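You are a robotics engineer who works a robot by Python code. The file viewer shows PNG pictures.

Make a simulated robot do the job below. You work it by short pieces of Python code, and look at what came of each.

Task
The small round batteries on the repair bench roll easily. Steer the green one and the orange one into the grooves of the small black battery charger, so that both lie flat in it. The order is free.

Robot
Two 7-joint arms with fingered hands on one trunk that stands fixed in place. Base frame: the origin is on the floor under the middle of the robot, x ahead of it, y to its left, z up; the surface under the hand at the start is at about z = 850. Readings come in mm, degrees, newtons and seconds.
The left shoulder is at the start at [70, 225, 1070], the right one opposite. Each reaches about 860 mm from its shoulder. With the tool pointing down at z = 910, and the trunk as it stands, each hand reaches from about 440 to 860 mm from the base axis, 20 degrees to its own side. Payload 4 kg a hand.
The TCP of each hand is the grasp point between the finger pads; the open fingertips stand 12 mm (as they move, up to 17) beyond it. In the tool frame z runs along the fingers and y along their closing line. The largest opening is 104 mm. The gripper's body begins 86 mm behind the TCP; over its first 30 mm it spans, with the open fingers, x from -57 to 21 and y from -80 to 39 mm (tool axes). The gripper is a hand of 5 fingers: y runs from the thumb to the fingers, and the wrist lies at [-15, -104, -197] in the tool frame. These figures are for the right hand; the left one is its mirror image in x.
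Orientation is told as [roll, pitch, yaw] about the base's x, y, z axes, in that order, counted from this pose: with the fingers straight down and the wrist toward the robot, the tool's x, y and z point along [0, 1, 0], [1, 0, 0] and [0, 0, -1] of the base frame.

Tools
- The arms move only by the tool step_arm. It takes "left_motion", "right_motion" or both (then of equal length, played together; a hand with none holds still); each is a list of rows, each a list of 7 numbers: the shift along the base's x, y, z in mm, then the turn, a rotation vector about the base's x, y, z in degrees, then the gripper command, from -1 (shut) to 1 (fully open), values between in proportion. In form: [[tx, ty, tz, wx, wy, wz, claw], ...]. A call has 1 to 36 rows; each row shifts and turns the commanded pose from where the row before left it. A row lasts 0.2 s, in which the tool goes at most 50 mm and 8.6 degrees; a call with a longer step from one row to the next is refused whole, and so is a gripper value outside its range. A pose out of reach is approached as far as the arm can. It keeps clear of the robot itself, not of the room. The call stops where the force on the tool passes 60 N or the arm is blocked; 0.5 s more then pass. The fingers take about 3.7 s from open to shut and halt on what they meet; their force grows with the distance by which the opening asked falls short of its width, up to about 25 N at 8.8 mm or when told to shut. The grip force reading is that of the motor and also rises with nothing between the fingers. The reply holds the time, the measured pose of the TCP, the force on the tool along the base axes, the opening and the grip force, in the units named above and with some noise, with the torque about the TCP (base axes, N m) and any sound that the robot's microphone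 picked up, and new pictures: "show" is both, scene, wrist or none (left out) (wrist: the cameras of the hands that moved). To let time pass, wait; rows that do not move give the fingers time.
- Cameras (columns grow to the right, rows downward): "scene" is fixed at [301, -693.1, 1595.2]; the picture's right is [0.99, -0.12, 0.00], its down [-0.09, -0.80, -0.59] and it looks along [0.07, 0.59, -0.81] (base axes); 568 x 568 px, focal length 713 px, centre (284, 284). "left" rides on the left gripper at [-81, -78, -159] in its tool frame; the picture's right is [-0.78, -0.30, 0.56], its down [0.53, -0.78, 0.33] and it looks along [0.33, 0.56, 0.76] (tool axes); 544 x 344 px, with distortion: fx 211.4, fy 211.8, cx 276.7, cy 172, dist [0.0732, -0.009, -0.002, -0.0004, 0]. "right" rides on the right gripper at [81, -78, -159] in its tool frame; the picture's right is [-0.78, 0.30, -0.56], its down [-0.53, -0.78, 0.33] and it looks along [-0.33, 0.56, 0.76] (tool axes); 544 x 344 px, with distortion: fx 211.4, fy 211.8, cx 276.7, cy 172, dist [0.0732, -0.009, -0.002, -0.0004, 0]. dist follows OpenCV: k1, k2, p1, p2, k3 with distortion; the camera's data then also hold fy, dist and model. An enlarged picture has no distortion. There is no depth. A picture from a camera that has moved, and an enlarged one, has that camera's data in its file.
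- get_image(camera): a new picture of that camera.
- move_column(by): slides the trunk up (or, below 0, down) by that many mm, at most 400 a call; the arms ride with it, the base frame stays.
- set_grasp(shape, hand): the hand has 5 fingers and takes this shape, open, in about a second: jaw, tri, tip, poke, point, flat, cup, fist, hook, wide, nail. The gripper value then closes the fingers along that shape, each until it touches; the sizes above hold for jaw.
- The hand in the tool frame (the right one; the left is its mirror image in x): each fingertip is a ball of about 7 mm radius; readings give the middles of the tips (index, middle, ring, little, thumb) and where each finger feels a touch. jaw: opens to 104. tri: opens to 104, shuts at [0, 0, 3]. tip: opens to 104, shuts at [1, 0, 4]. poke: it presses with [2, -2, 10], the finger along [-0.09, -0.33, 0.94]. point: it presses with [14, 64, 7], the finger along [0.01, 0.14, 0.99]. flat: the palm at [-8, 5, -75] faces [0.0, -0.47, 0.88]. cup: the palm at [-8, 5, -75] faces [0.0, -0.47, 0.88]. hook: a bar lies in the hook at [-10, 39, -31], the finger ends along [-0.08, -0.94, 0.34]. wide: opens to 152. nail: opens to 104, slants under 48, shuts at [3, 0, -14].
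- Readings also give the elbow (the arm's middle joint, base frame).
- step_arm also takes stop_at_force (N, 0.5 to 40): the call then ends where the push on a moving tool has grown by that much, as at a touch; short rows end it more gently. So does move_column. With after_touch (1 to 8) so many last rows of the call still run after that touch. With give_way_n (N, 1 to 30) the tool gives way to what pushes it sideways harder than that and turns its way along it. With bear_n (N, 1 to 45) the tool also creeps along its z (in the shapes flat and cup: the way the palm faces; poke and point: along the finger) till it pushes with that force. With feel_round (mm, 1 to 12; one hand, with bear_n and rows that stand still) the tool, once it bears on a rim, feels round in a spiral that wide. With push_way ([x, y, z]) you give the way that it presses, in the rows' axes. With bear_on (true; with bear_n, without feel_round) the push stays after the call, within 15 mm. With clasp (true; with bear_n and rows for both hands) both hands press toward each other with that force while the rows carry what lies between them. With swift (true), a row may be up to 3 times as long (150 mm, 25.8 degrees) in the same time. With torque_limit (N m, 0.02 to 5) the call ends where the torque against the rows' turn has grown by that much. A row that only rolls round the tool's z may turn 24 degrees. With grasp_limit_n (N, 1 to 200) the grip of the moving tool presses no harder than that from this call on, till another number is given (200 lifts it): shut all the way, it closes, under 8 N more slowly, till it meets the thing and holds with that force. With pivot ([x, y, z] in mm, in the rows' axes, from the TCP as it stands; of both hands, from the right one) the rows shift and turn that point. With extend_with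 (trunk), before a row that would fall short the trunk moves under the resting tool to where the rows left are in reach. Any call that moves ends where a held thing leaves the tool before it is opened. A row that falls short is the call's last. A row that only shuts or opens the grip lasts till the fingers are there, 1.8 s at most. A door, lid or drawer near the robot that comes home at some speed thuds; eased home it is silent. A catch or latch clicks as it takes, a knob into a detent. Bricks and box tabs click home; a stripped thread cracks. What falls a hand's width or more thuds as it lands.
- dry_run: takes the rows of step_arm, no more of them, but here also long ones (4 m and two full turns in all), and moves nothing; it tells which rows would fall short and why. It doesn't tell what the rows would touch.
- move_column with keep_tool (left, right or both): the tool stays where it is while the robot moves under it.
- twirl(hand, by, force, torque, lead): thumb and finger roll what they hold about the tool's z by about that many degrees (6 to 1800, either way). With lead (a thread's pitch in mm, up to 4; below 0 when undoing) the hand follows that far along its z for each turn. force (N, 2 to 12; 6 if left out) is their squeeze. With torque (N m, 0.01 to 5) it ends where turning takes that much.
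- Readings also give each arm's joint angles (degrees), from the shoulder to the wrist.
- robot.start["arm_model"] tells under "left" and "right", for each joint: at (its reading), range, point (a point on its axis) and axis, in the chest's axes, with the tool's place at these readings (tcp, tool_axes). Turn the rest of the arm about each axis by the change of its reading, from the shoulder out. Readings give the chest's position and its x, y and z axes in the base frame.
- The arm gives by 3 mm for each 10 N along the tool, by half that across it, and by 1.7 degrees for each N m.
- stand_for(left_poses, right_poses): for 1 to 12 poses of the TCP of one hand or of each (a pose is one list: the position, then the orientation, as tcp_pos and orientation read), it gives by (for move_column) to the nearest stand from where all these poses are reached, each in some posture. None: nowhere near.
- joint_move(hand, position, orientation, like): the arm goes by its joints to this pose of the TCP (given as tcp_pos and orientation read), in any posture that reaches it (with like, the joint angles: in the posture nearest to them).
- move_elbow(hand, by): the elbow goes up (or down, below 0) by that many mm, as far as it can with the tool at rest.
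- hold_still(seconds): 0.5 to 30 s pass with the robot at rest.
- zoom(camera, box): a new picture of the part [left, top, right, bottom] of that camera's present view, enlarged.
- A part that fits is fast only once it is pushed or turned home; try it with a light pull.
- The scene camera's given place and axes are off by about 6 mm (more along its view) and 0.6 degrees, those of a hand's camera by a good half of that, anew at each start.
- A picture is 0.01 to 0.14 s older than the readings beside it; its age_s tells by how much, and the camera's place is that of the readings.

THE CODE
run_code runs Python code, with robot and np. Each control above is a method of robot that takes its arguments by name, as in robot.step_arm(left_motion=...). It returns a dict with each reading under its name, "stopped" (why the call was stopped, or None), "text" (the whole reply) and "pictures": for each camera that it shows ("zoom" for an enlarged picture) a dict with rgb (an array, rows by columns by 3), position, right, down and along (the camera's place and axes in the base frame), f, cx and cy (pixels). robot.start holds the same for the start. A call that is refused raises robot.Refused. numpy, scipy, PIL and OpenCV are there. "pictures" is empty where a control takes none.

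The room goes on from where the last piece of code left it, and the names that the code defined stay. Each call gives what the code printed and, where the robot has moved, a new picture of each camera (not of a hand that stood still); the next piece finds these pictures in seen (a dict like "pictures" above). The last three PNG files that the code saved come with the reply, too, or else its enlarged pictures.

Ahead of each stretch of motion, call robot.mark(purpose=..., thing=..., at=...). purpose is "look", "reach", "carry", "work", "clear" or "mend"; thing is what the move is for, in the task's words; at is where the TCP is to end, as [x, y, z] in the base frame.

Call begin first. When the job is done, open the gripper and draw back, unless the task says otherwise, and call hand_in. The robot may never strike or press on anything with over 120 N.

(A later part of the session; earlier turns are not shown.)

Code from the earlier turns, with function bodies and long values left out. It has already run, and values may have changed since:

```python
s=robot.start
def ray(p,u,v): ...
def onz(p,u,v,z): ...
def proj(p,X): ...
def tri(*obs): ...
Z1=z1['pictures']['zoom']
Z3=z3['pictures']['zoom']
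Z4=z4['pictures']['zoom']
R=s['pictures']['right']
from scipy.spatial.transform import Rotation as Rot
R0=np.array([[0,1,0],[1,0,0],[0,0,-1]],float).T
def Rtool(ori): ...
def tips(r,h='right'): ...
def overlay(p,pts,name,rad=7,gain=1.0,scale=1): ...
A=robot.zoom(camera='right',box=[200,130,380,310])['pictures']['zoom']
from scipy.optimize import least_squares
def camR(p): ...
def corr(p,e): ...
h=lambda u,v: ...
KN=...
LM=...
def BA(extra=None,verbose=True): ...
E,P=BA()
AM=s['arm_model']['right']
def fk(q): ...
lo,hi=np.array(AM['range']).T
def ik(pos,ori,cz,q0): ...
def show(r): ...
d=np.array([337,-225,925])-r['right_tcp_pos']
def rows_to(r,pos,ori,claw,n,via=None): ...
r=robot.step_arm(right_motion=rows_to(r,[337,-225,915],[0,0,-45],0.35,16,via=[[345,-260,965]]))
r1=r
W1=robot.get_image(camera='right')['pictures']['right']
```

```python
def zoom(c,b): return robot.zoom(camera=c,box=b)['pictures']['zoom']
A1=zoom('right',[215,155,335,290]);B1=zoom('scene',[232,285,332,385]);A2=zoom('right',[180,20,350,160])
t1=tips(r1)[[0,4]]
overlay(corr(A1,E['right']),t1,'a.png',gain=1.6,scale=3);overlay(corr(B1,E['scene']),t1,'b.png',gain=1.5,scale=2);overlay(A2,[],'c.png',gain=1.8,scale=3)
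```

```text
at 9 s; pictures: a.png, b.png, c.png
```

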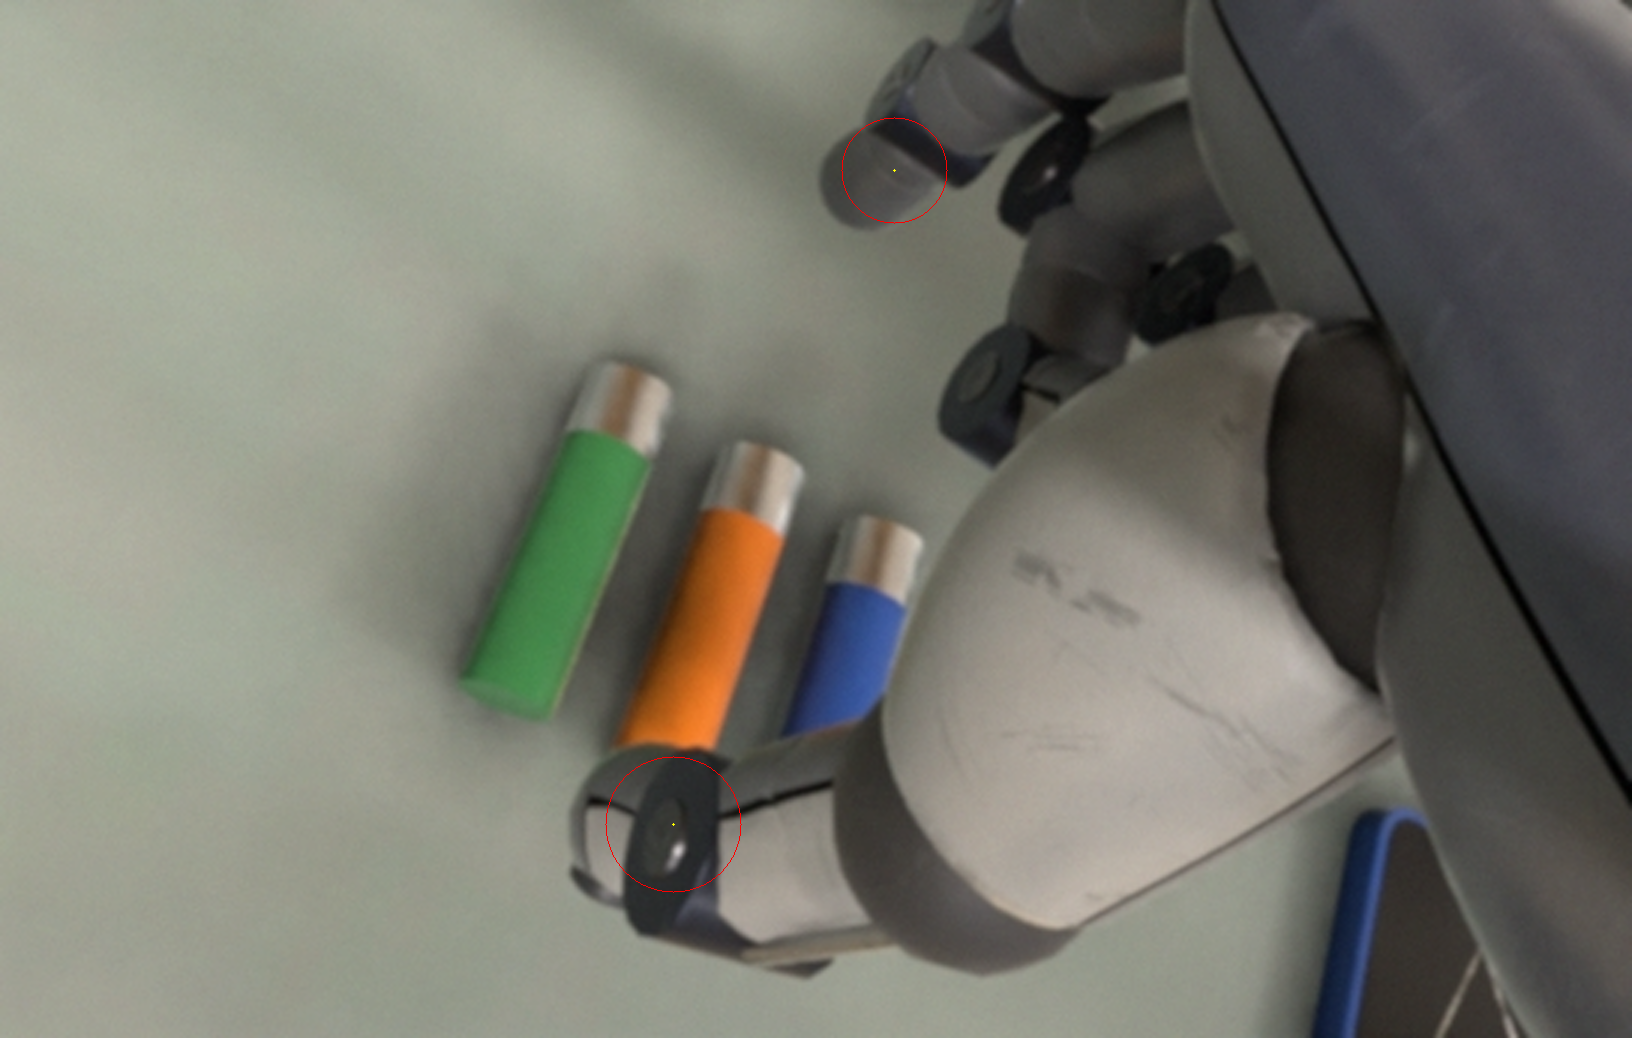

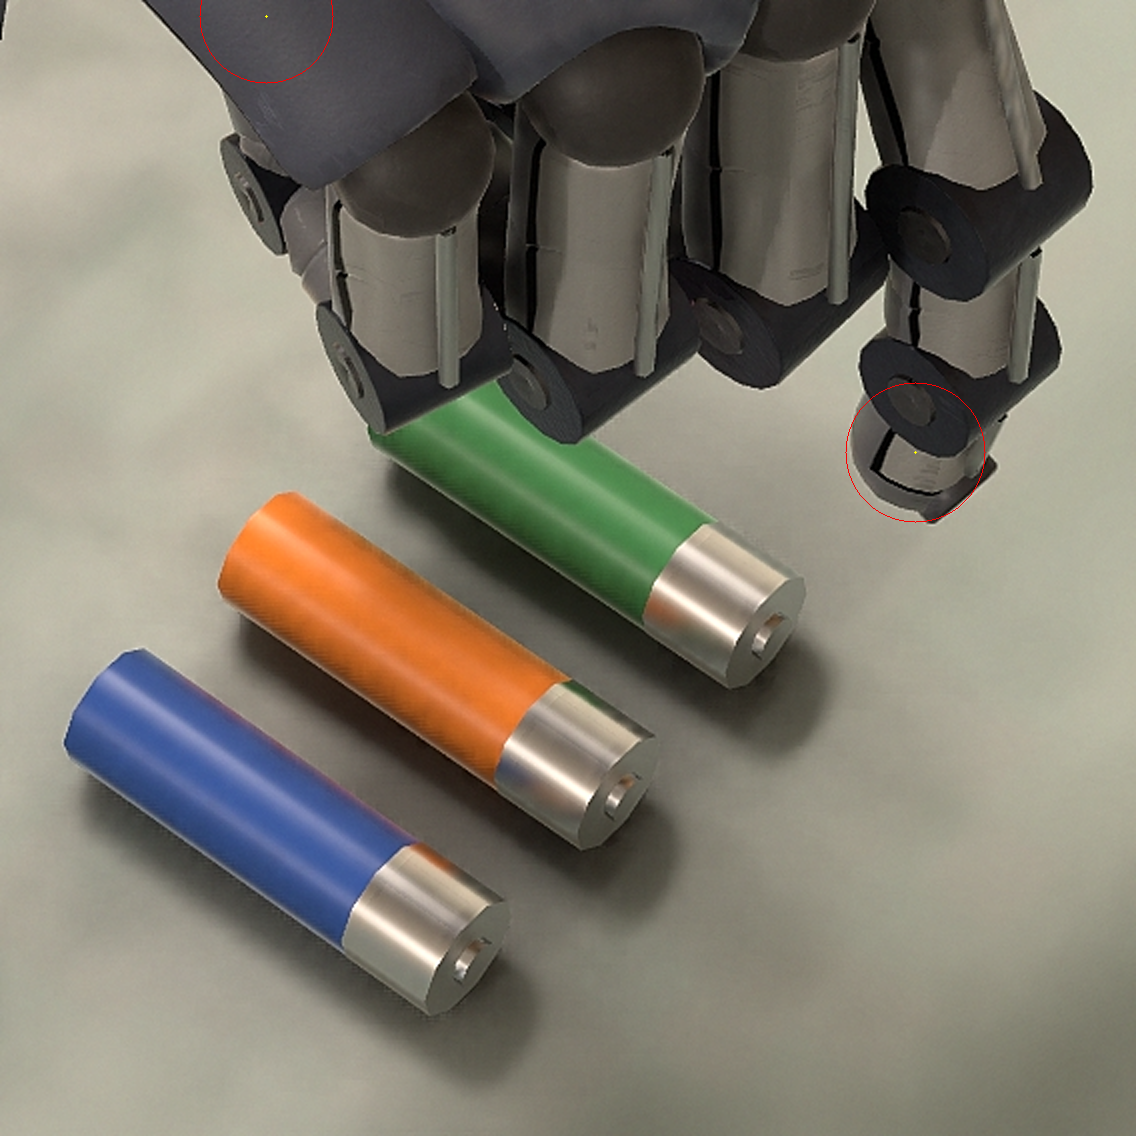

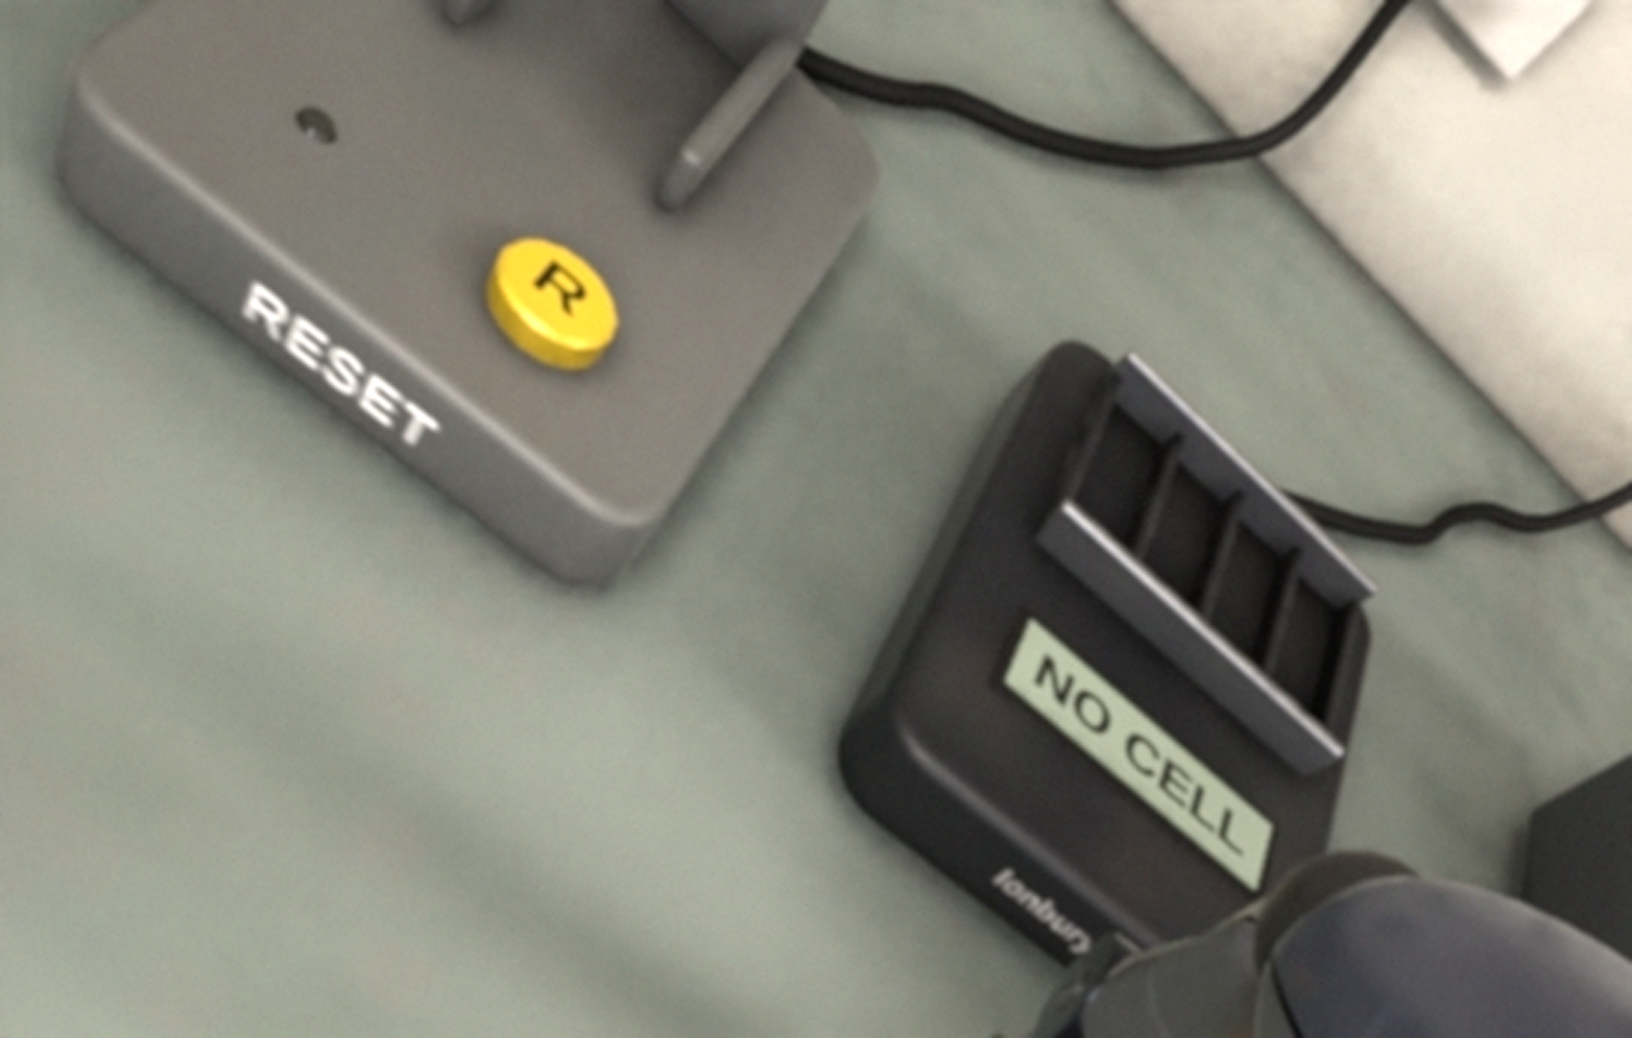

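```python
h3=lambda u,v:((u+.5)/3-.5,(v+.5)/3-.5)
KN+=[('right',A1,h3(872,177),t1[0],1.0),('right',A1,h3(645,820),t1[1],1.0),('scene',B1,h(917,447),t1[0],1.0)]
LM+=[('led','right',A2,h3(317,123),.7),('Rbtn','right',A2,h3(558,294),.7),('railA1','right',A2,h3(1067,506),.8),('railB1','right',A2,h3(1131,357),.8),('railB2','right',A2,h3(1372,591),.8),('railA2','right',A2,h3(1340,751),.8),
('lcd','right',A2,h3(1030,619),.6),('lcd2','right',A2,h3(1004,681),.6),
('gP','right',A1,h3(632,381),.6),('oP','right',A1,h3(765,461),.6),('bP','right',A1,h3(884,533),.6),('gM','right',A1,h3(505,700),.5),
('gP','scene',B1,h(766,632),.4),('oP','scene',B1,h(618,793),.4),('bP','scene',B1,h(467,958),.4),('gM','scene',Z1,(226,175),.5),
('otip','scene',B1,h(628,799),.5),('btip','scene',B1,h(476,965),.5),('otip','right',Z3,(199,168),.9),('btip','right',Z3,(211,229),.9),
('lcd3','right',A2,h3(1273,824),.6),('lcd4','right',A2,h3(1257,890),.6),('lcd3','right',Z4,(254,238),.8),('lcd4','right',Z4,(208,247),.8)]
E,P=BA()
B2=zoom('scene',[400,408,508,516]);B3=zoom('scene',[340,370,450,480])
overlay(B2,[],'b.png',gain=2.5,scale=2);overlay(B3,[],'c.png',gain=1.5,scale=2)
```

```text
scene [-5.87, -1.78, 4.56, -0.39, -0.84, 0.11]
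right [1.85, -1.91, -2.53, 0.12, 0.14, -0.27]
left [-1.39, 4.47, 2.02, -0.24, -0.18, 0.33]
Rbtn [ 538.5 -269.3  876.8] [0.7 0.6 1.1]
bP [ 318.1 -277.3  855.8] [0.6 0.7 0.9]
btip [ 318.3 -278.7  856.3] [0.7 2.1 4. ]
gM [ 318.4 -207.2  856.4] [0.6 0.7 1.1]
gP [ 353.6 -241.8  855.9] [0.5 0.7 1. ]
gtip [ 354.3 -242.   854.8] [0.9 2.5 4.2]
lcd [ 479.2 -358.2  873.7] [0.6 0.7 1. ]
lcd2 [ 464.9 -344.   873.6] [0.6 0.7 1. ]
lcd3 [ 429.2 -407.7  874.1] [0.8 1.1 1.2]
lcd4 [ 414.9 -394.   873.7] [0.7 1.  1.2]
led [ 570.5 -237.7  871.7] [0.8 0.6 1.2]
led2 [708.5 -65.4 884.9] [2.  2.4 3.2]
oP [ 335.7 -259.8  856.2] [0.5 0.7 0.9]
otip [ 336.3 -260.4  855.4] [0.7 2.3 4.1]
railA1 [ 499.9 -370.7  883.4] [0.7 0.7 1.1]
railA2 [ 442.2 -429.5  882.8] [0.7 0.8 1.1]
railB1 [ 543.1 -413.8  883.4] [0.8 0.8 1.2]
railB2 [ 485.7 -472.4  882. ] [0.8 0.9 1.2]
swO [ 650.9 -150.6  887.8] [1.2 1.3 2.1]
res [-1.  -0.3  0.5 -0.6 -1.4  0.2  0.6 -0.6 -0.6  0.3  0.4 -0.8 -0.5  1.5
  0.5 -0.7 -0.5  0.9 -0.5  1.  -0.  -0.  -0.3  0.6  0.4 -0.5 -0.2  0.
 -0.1  0.3  0.6  1.3  0.6 -0.9  1.  -0.7  1.1 -1.2 -2.2  0.3 -2.1  0.5
  0.2  0.1  0.5 -0.5  0.   1.   0.1  0.1  0.1 -0.7  0.3 -0.4  0.7 -0.6
 -0.1 -0.1  0.9 -0.9  0.4 -0.3  0.3  0.1  0.1  0.3 -0.3 -0.8  0.1  0.5
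 -0.7 -0.7  0.2  0.1  0.  -0.7  0.1  0.2  0.1 -0.7  0.2 -0.3  0.1  0.2
  0.2 -0.1 -0.2 -0.4 -0.3  0.1 -0.   0.1  0.2  0.4  0.1  0.6 -0.1  1.3
 -0.2  1.   0.   0.7  0.1  0.5  0.1  0.5 -0.3 -1.  -0.1 -0.5 -0.2 -0.7
  0.   0.  -0.7  0.1 -0.3  0.  -0.5  0.   0.   0.   0.4 -0.3  0.7 -0.4
 -0.1  0.9 -0.3  1.4  0.  -0.2  0.   0.1 -0.1  0.2  0.1 -0.1]
at 9 s; pictures: b.png, c.png
```

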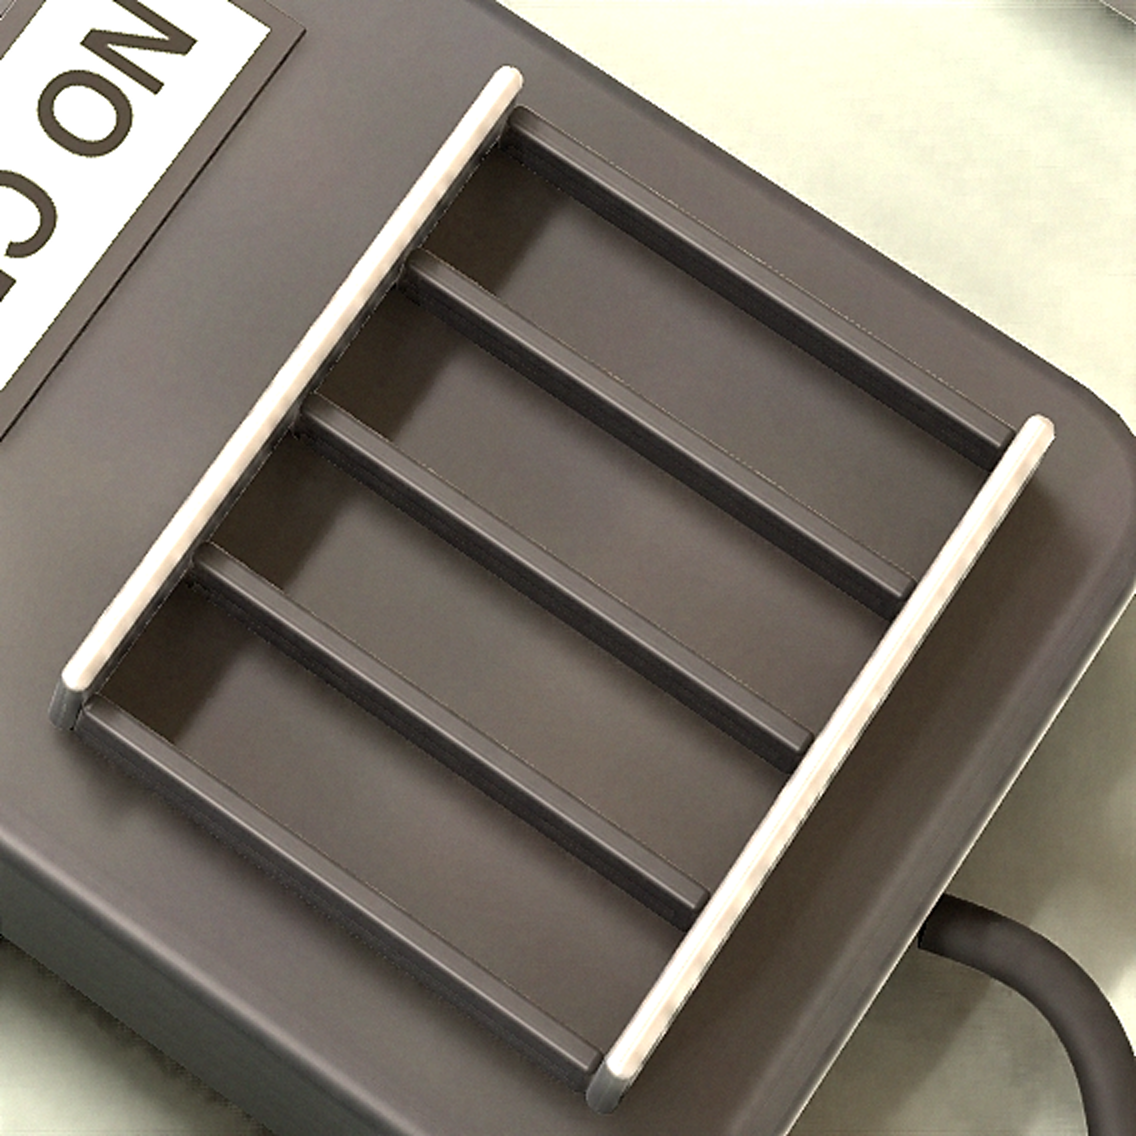

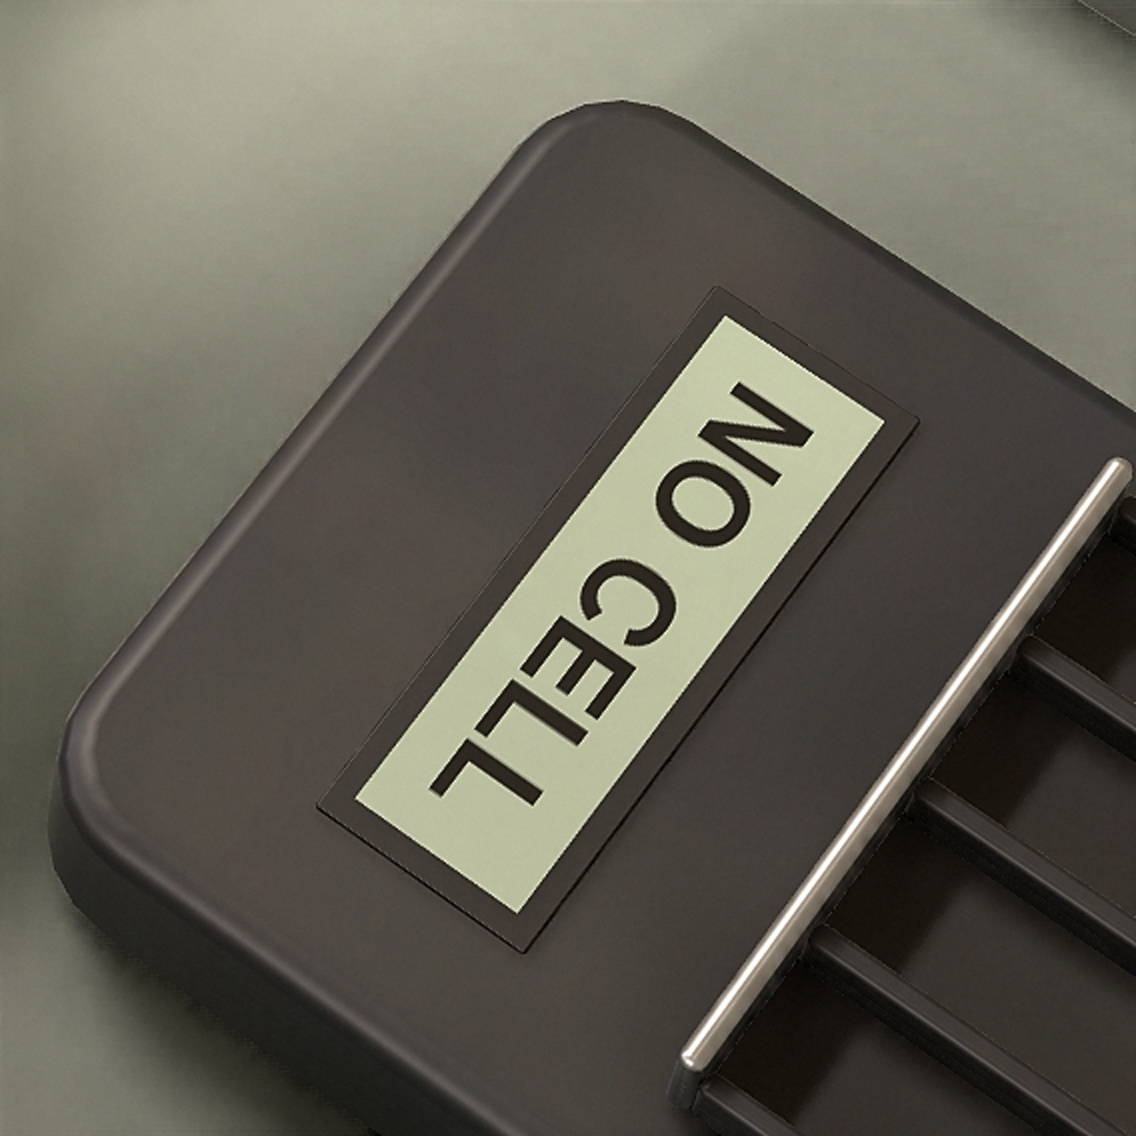

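```python
LM+=[('lcd3','scene',B3,h(517,914),.4),('lcd4','scene',B3,h(355,797),.4)]
E,P=BA(verbose=False)
G=(P['gP']+P['gM'])/2+[.4,-.4,0];print(G)
robot.mark(purpose='reach',thing='green battery',at=[float(G[0]),float(G[1]),863])
r=robot.step_arm(right_motion=rows_to(r,[G[0],G[1],863],[0,0,-45],0.22,8));show(r)
A3=zoom('right',[215,155,335,290]);B4=zoom('scene',[232,285,332,385])
t2=tips(r)[[0,4]];print(t2)
overlay(corr(A3,E['right']),list(t2)+[P['gP'],P['gM']],'a.png',gain=1.6,scale=2);overlay(corr(B4,E['scene']),t2,'b.png',gain=1.5,scale=2)
```

```text
[ 336.4 -224.9  856.2]
{'stopped': None, 'time_s': 11.5, 'right_tcp_pos': [338.2, -223.3, 862.9], 'right_orientation': [-0.3, 0.2, -45.0], 'right_wrist_force': [0.0, -0.3, 0.7], 'right_torque': [-0.03, 0.01, -0.01], 'right_opening': 65.7, 'right_grip_force': 0.1, 'right_shape': 'tip', 'right_fingertips': [[0.0, 38.2, 4.6], [-9.6, -3.8, -46.9], [-24.8, -6.5, -54.8], [-37.1, -8.5, -62.1], [0.1, -40.8, 2.4]], 'right_joint angles': [41.4, 44.3, -103.7, 115.6, 7.7, -94.9, 136.4], 'right_elbow': [230.1, -444.1, 1190.7], 'chest position': [-0.2, 0.6, 1380.4]}
[[ 365.2 -250.3  858.2]
 [ 309.4 -194.4  860.6]]
at 11 s; pictures: scene, right, a.png, b.png
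```

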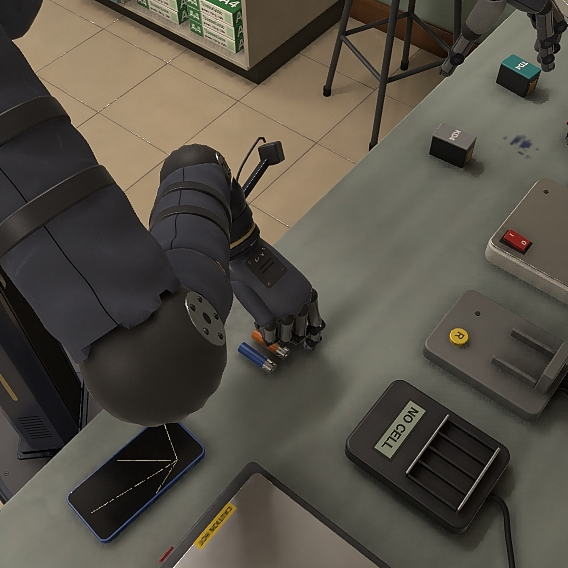

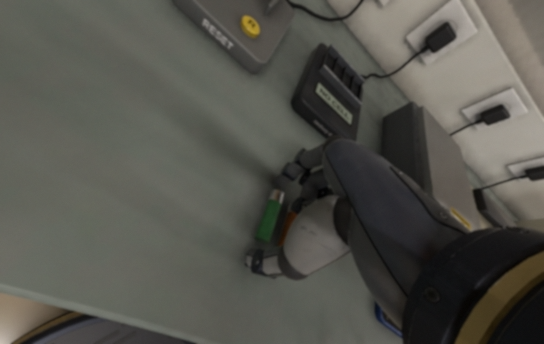

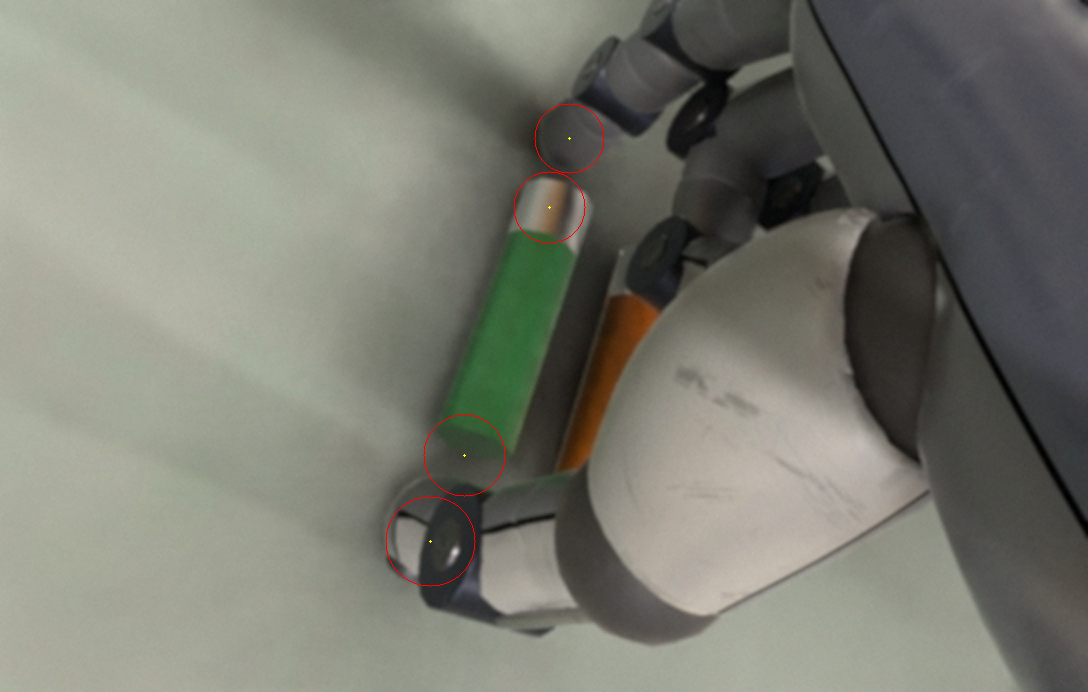

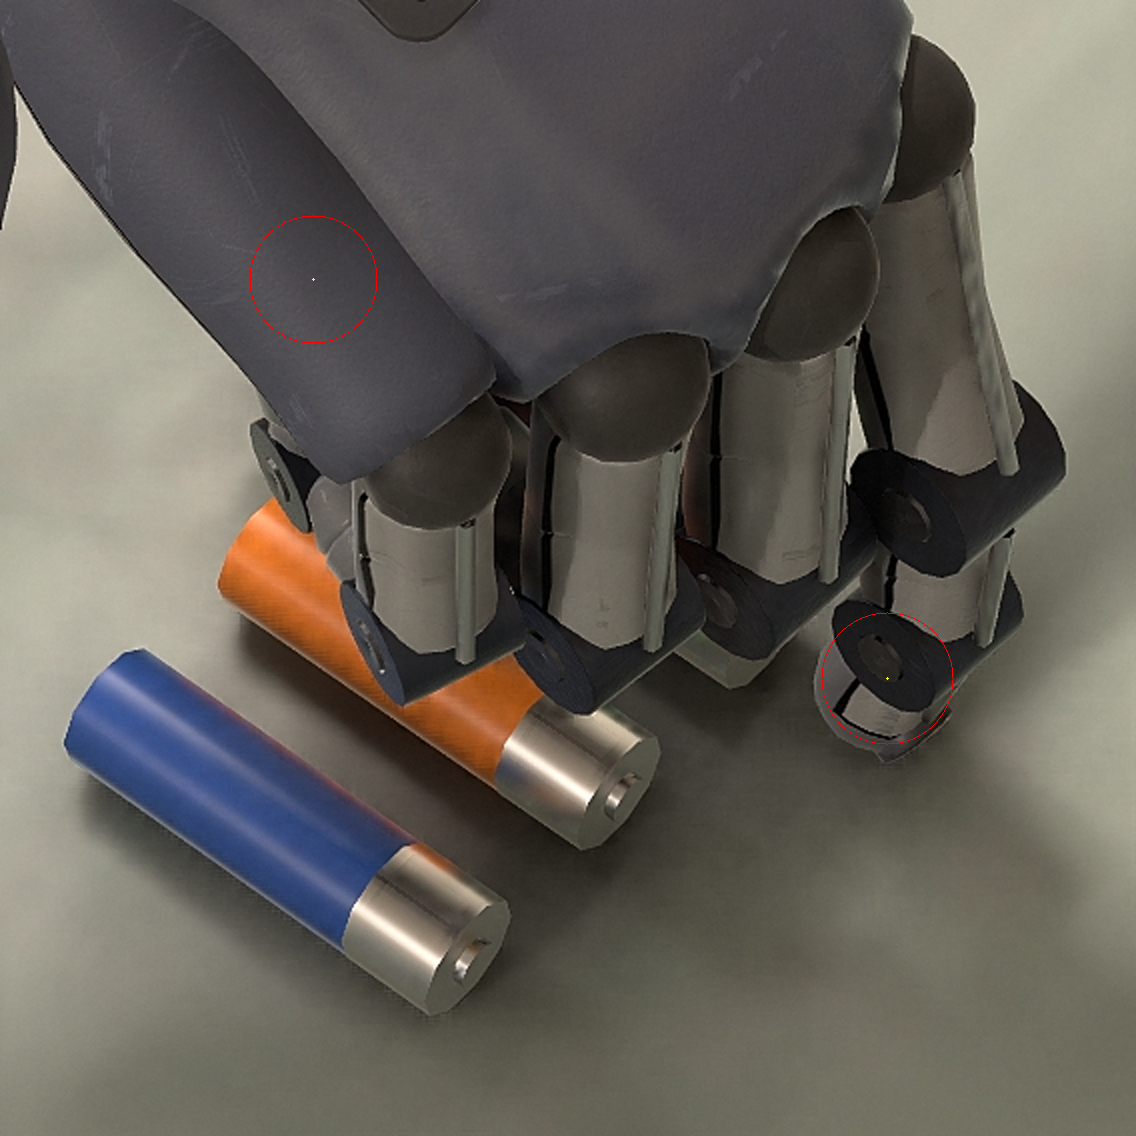

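```python
Rt0=Rtool(s['right_orientation']);CR=Rt0.T@camR(R);CP=Rt0.T@(R['position']-s['right_tcp_pos']);print(CP)
def pose_from(p):
    Rt=camR(p)@CR.T
    return p['position']-Rt@np.array([81,-78,-159.]),Rot.from_matrix(Rt@R0.T).as_euler('xyz',degrees=True)
for p in (R,A,W1,A1,A2,A3,seen['right']): print(*pose_from(p),p['position'],p['age_s'])
g=robot.get_image(camera='right');print(g.keys(),g['text']);print(*pose_from(g['pictures']['right']))
A4=zoom('right',[215,155,335,290]);B5=zoom('scene',[232,285,332,385]);print(*pose_from(A4))
overlay(corr(A4,E['right']),list(t2)+[P['gP'],P['gM']],'a.png',gain=1.6,scale=3);overlay(corr(B5,E['scene']),list(t2)+[P['gP'],P['gP']+[10,-10,0]],'b.png',gain=1.5,scale=2)
```

```text
[  81.   -79.7 -158.9]
[ 338.2 -452.2 1051.3] [0. 0. 0.] [ 260.2 -371.2 1210.3] 0.031
[ 338.2 -452.2 1051.3] [0. 0. 0.] [ 260.2 -371.2 1210.3] 0.031
[ 336.3 -224.3  913.8] [  0.1   0.1 -45.2] [ 338.6 -112.3 1073.1] 0.035
[ 336.3 -224.3  913.8] [  0.1   0.1 -45.2] [ 338.6 -112.3 1073.1] 0.035
[ 336.3 -224.3  913.8] [  0.1   0.1 -45.2] [ 338.6 -112.3 1073.1] 0.035
[ 338.  -224.7  861.8] [ -0.4   0.1 -45.1] [ 341.3 -111.7 1020.4] 0.035
[ 338.  -224.7  861.8] [ -0.4   0.1 -45.1] [ 341.3 -111.7 1020.4] 0.035
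dict_keys(['stopped', 'text', 'taken', 'pictures']) taken
[ 338.  -224.7  861.8] [ -0.4   0.1 -45.1]
[ 338.  -224.7  861.8] [ -0.4   0.1 -45.1]
at 11 s; pictures: a.png, b.png
```

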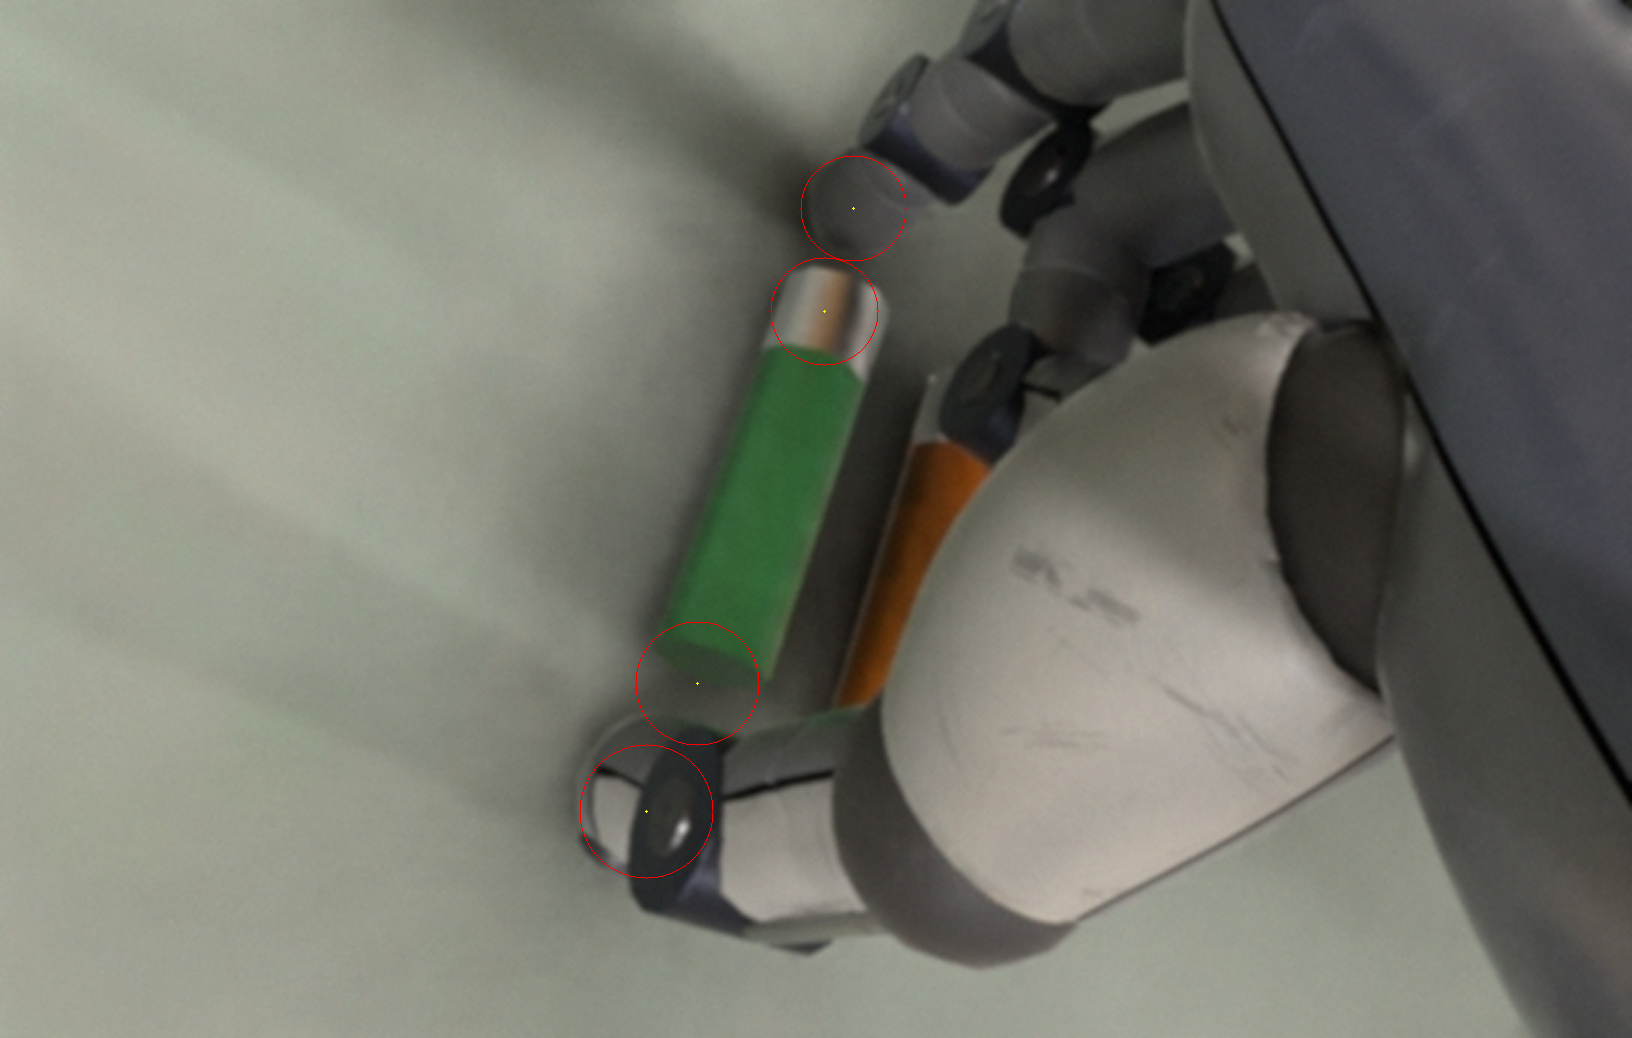

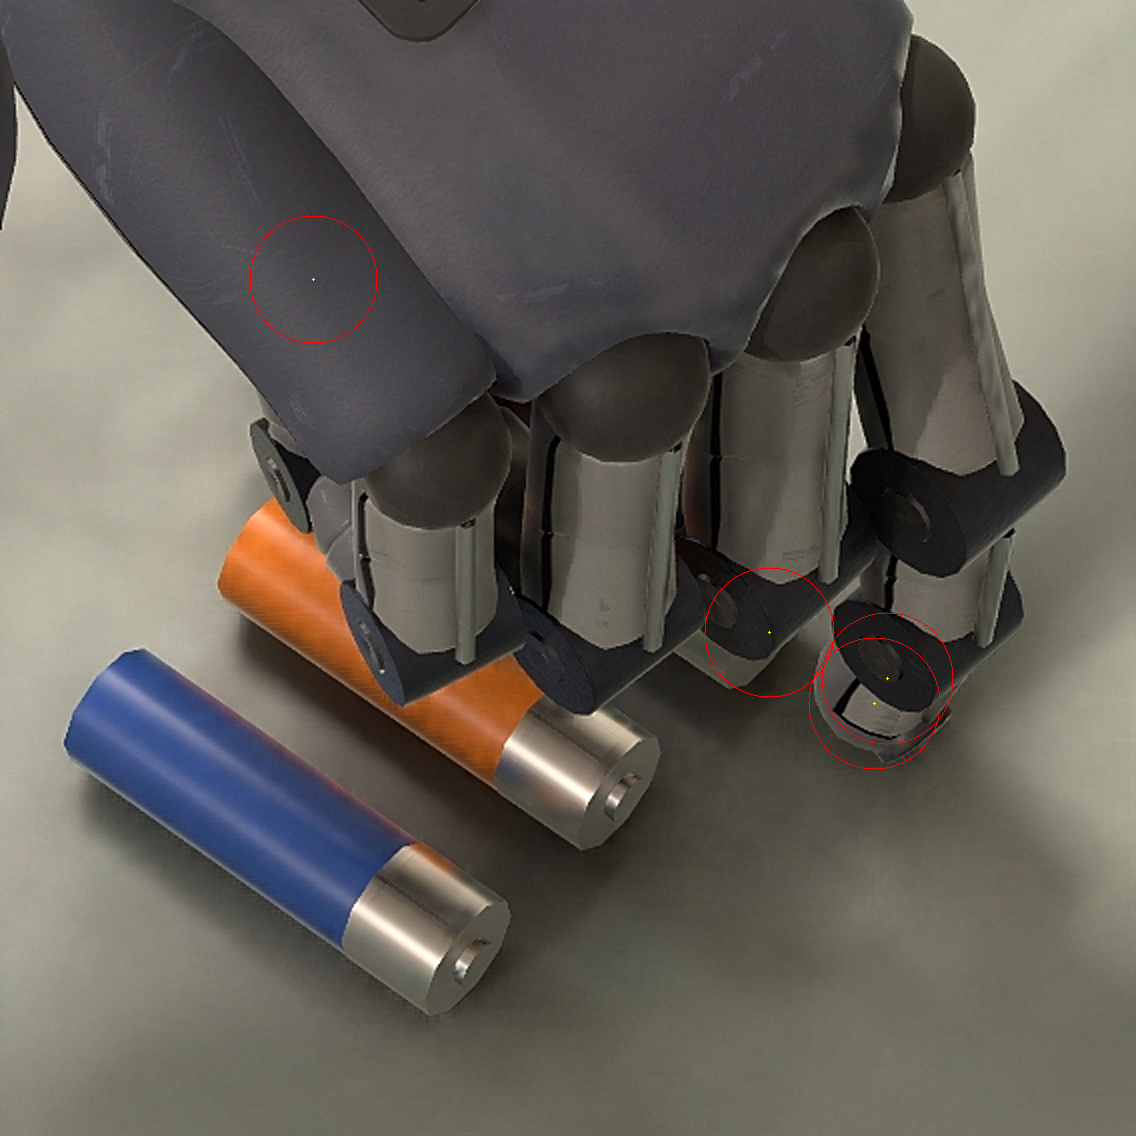

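```python
robot.mark(purpose='reach',thing='green battery',at=[float(G[0]),float(G[1]),862.5])
r=robot.step_arm(right_motion=[[-0.6,-1.4,0,0,0,0,-1],[0,0,0,0,0,0,-1]],grasp_limit_n=5);show(r);print(r['text'])
A4=zoom('right',[215,155,335,290]);B5=zoom('scene',[232,285,332,385]);print(*pose_from(A4))
t2=tips(r)[[0,4]];print(t2)
overlay(corr(A4,E['right']),list(t2),'a.png',gain=1.6,scale=2);overlay(corr(B5,E['scene']),list(t2),'b.png',gain=1.5,scale=1)
```

```text
{'stopped': None, 'time_s': 12.3, 'right_tcp_pos': [337.7, -225.0, 862.2], 'right_orientation': [-0.3, 0.2, -45.0], 'right_wrist_force': [0.7, 0.2, 1.0], 'right_torque': [-0.01, -0.06, -0.01], 'right_opening': 50.0, 'right_grip_force': 0.1, 'right_shape': 'tip', 'right_fingertips': [[0.5, 30.9, 4.2], [-9.6, -3.8, -46.9], [-24.8, -6.5, -54.8], [-37.1, -8.5, -62.1], [0.4, -33.6, 2.6]], 'right_touch': [[3.2, 32.0, 11.9], None, None, None, None], 'right_joint angles': [41.2, 44.6, -103.8, 115.8, 7.4, -94.8, 136.5], 'right_elbow': [228.4, -443.0, 1187.0], 'chest position': [-0.5, 0.4, 1380.4]}
time_s: 12.3
left_tcp_pos: [610.1, -29.0, 1071.6]
left_orientation: [0.0, -0.1, 0.1]
left_wrist_force: [0.4, 0.1, 0.5]
left_torque: [0.03, 0.01, 0.06]
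left_opening: 103.6
left_grip_force: 0.0
left_shape: jaw
left_fingertips: [[-6.2, 57.8, 3.5], [10.5, 59.0, 4.1], [27.7, 60.4, 0.1], [43.7, 57.3, -19.4], [0.1, -58.7, 1.7]]
left_joint angles: [49.4, 2.6, -52.4, 82.1, 11.4, -87.8, 51.1]
left_elbow: [328.1, 223.4, 1176.2]
right_tcp_pos: [337.7, -225.0, 862.2]
right_orientation: [-0.3, 0.2, -45.0]
right_wrist_force: [0.7, 0.2, 1.0]
right_torque: [-0.01, -0.06, -0.01]
right_opening: 50.0
right_grip_force: 0.1
right_shape: tip
right_fingertips: [[0.5, 30.9, 4.2], [-9.6, -3.8, -46.9], [-24.8, -6.5, -54.8], [-37.1, -8.5, -62.1], [0.4, -33.6, 2.6]]
right_touch: [[3.2, 32.0, 11.9], -, -, -, -]
right_joint angles: [41.2, 44.6, -103.8, 115.8, 7.4, -94.8, 136.5]
right_elbow: [228.4, -443.0, 1187.0]
right joints allow a turn about the tool's z of: [60.0, -360.0]
trunk travel left (down, up): [-875.0, 65.0]
chest position: [-0.5, 0.4, 1380.4]
chest axes: [[1.0, 0.0, -0.0001], [0.0, 1.0, 0.0001], [0.0001, -0.0001, 1.0]]
[ 336.  -224.9  861.1] [ -0.4   0.2 -45. ]
[[ 359.9 -246.5  857.9]
 [ 314.2 -201.   859.7]]
at 12 s; pictures: scene, right, a.png, b.png
```

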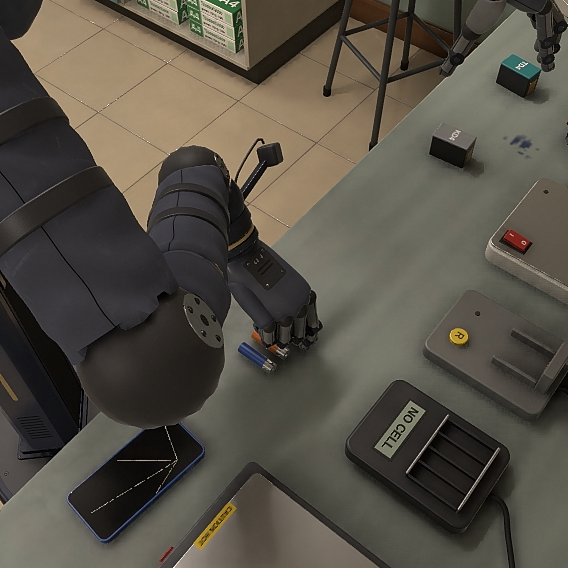

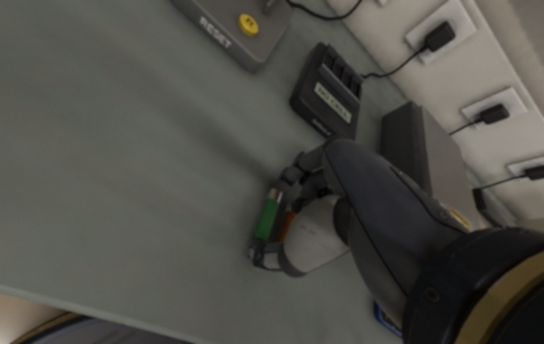

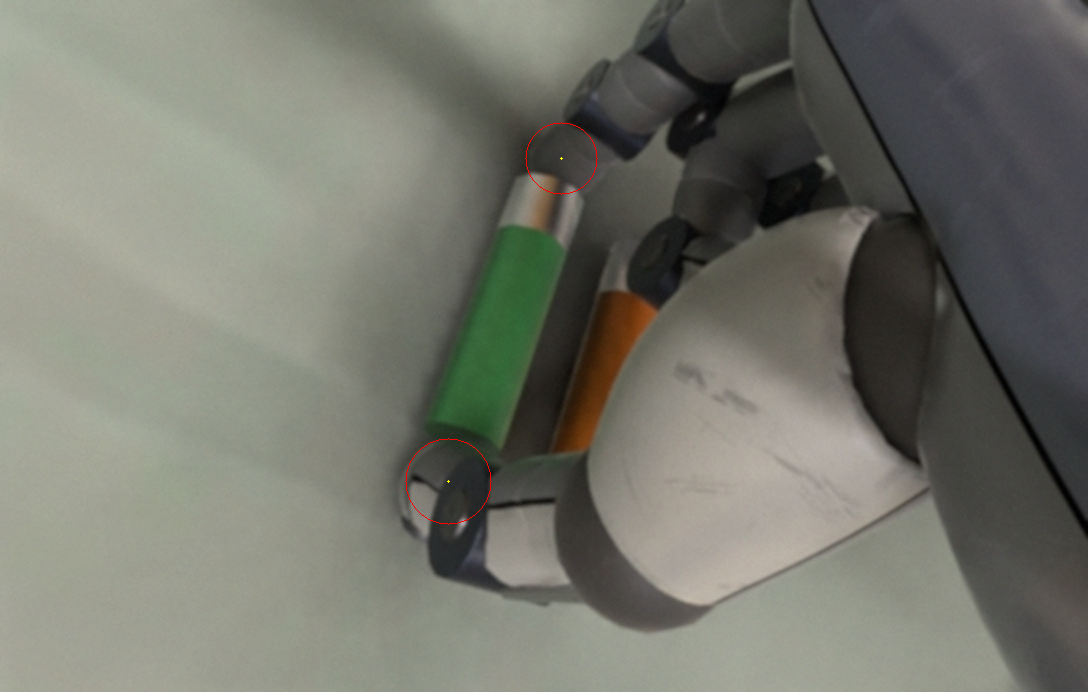

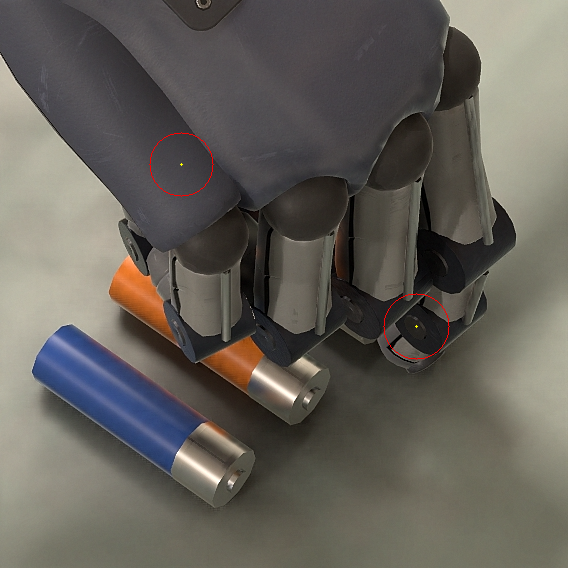

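```python
r=robot.step_arm(right_motion=[[0,0,0,0,0,0,-1]]*2,grasp_limit_n=5);show(r)
A4=zoom('right',[215,155,335,290]);print(*pose_from(A4))
t2=tips(r)[[0,4]];print(t2)
overlay(corr(A4,E['right']),list(t2),'a.png',gain=1.6,scale=2)
```

```text
{'stopped': None, 'time_s': 13.3, 'right_tcp_pos': [337.6, -224.6, 861.9], 'right_orientation': [-0.3, 0.2, -45.0], 'right_wrist_force': [-0.9, 0.8, -0.6], 'right_mean force': [0.27, -0.1, 0.49], 'right_torque': [0.0, -0.03, 0.0], 'right_opening': 44.3, 'right_grip_force': 5.1, 'right_shape': 'tip', 'right_fingertips': [[0.1, 27.5, 3.6], [-9.2, -4.7, -53.0], [-24.9, -6.9, -60.7], [-35.4, -7.1, -67.2], [0.1, -31.5, 2.7]], 'right_touch': [[-0.2, 22.6, 3.9], None, None, None, [-0.2, -26.6, 3.7]], 'right_joint angles': [41.2, 44.6, -103.8, 115.7, 7.5, -94.8, 136.5], 'right_elbow': [228.4, -443.0, 1187.0], 'chest position': [-0.4, 0.4, 1380.4]}
[ 336.  -224.6  860.9] [ -0.4   0.2 -44.9]
[[ 357.1 -244.   858.2]
 [ 315.4 -202.3  859.3]]
at 13 s; pictures: scene, right, a.png
```

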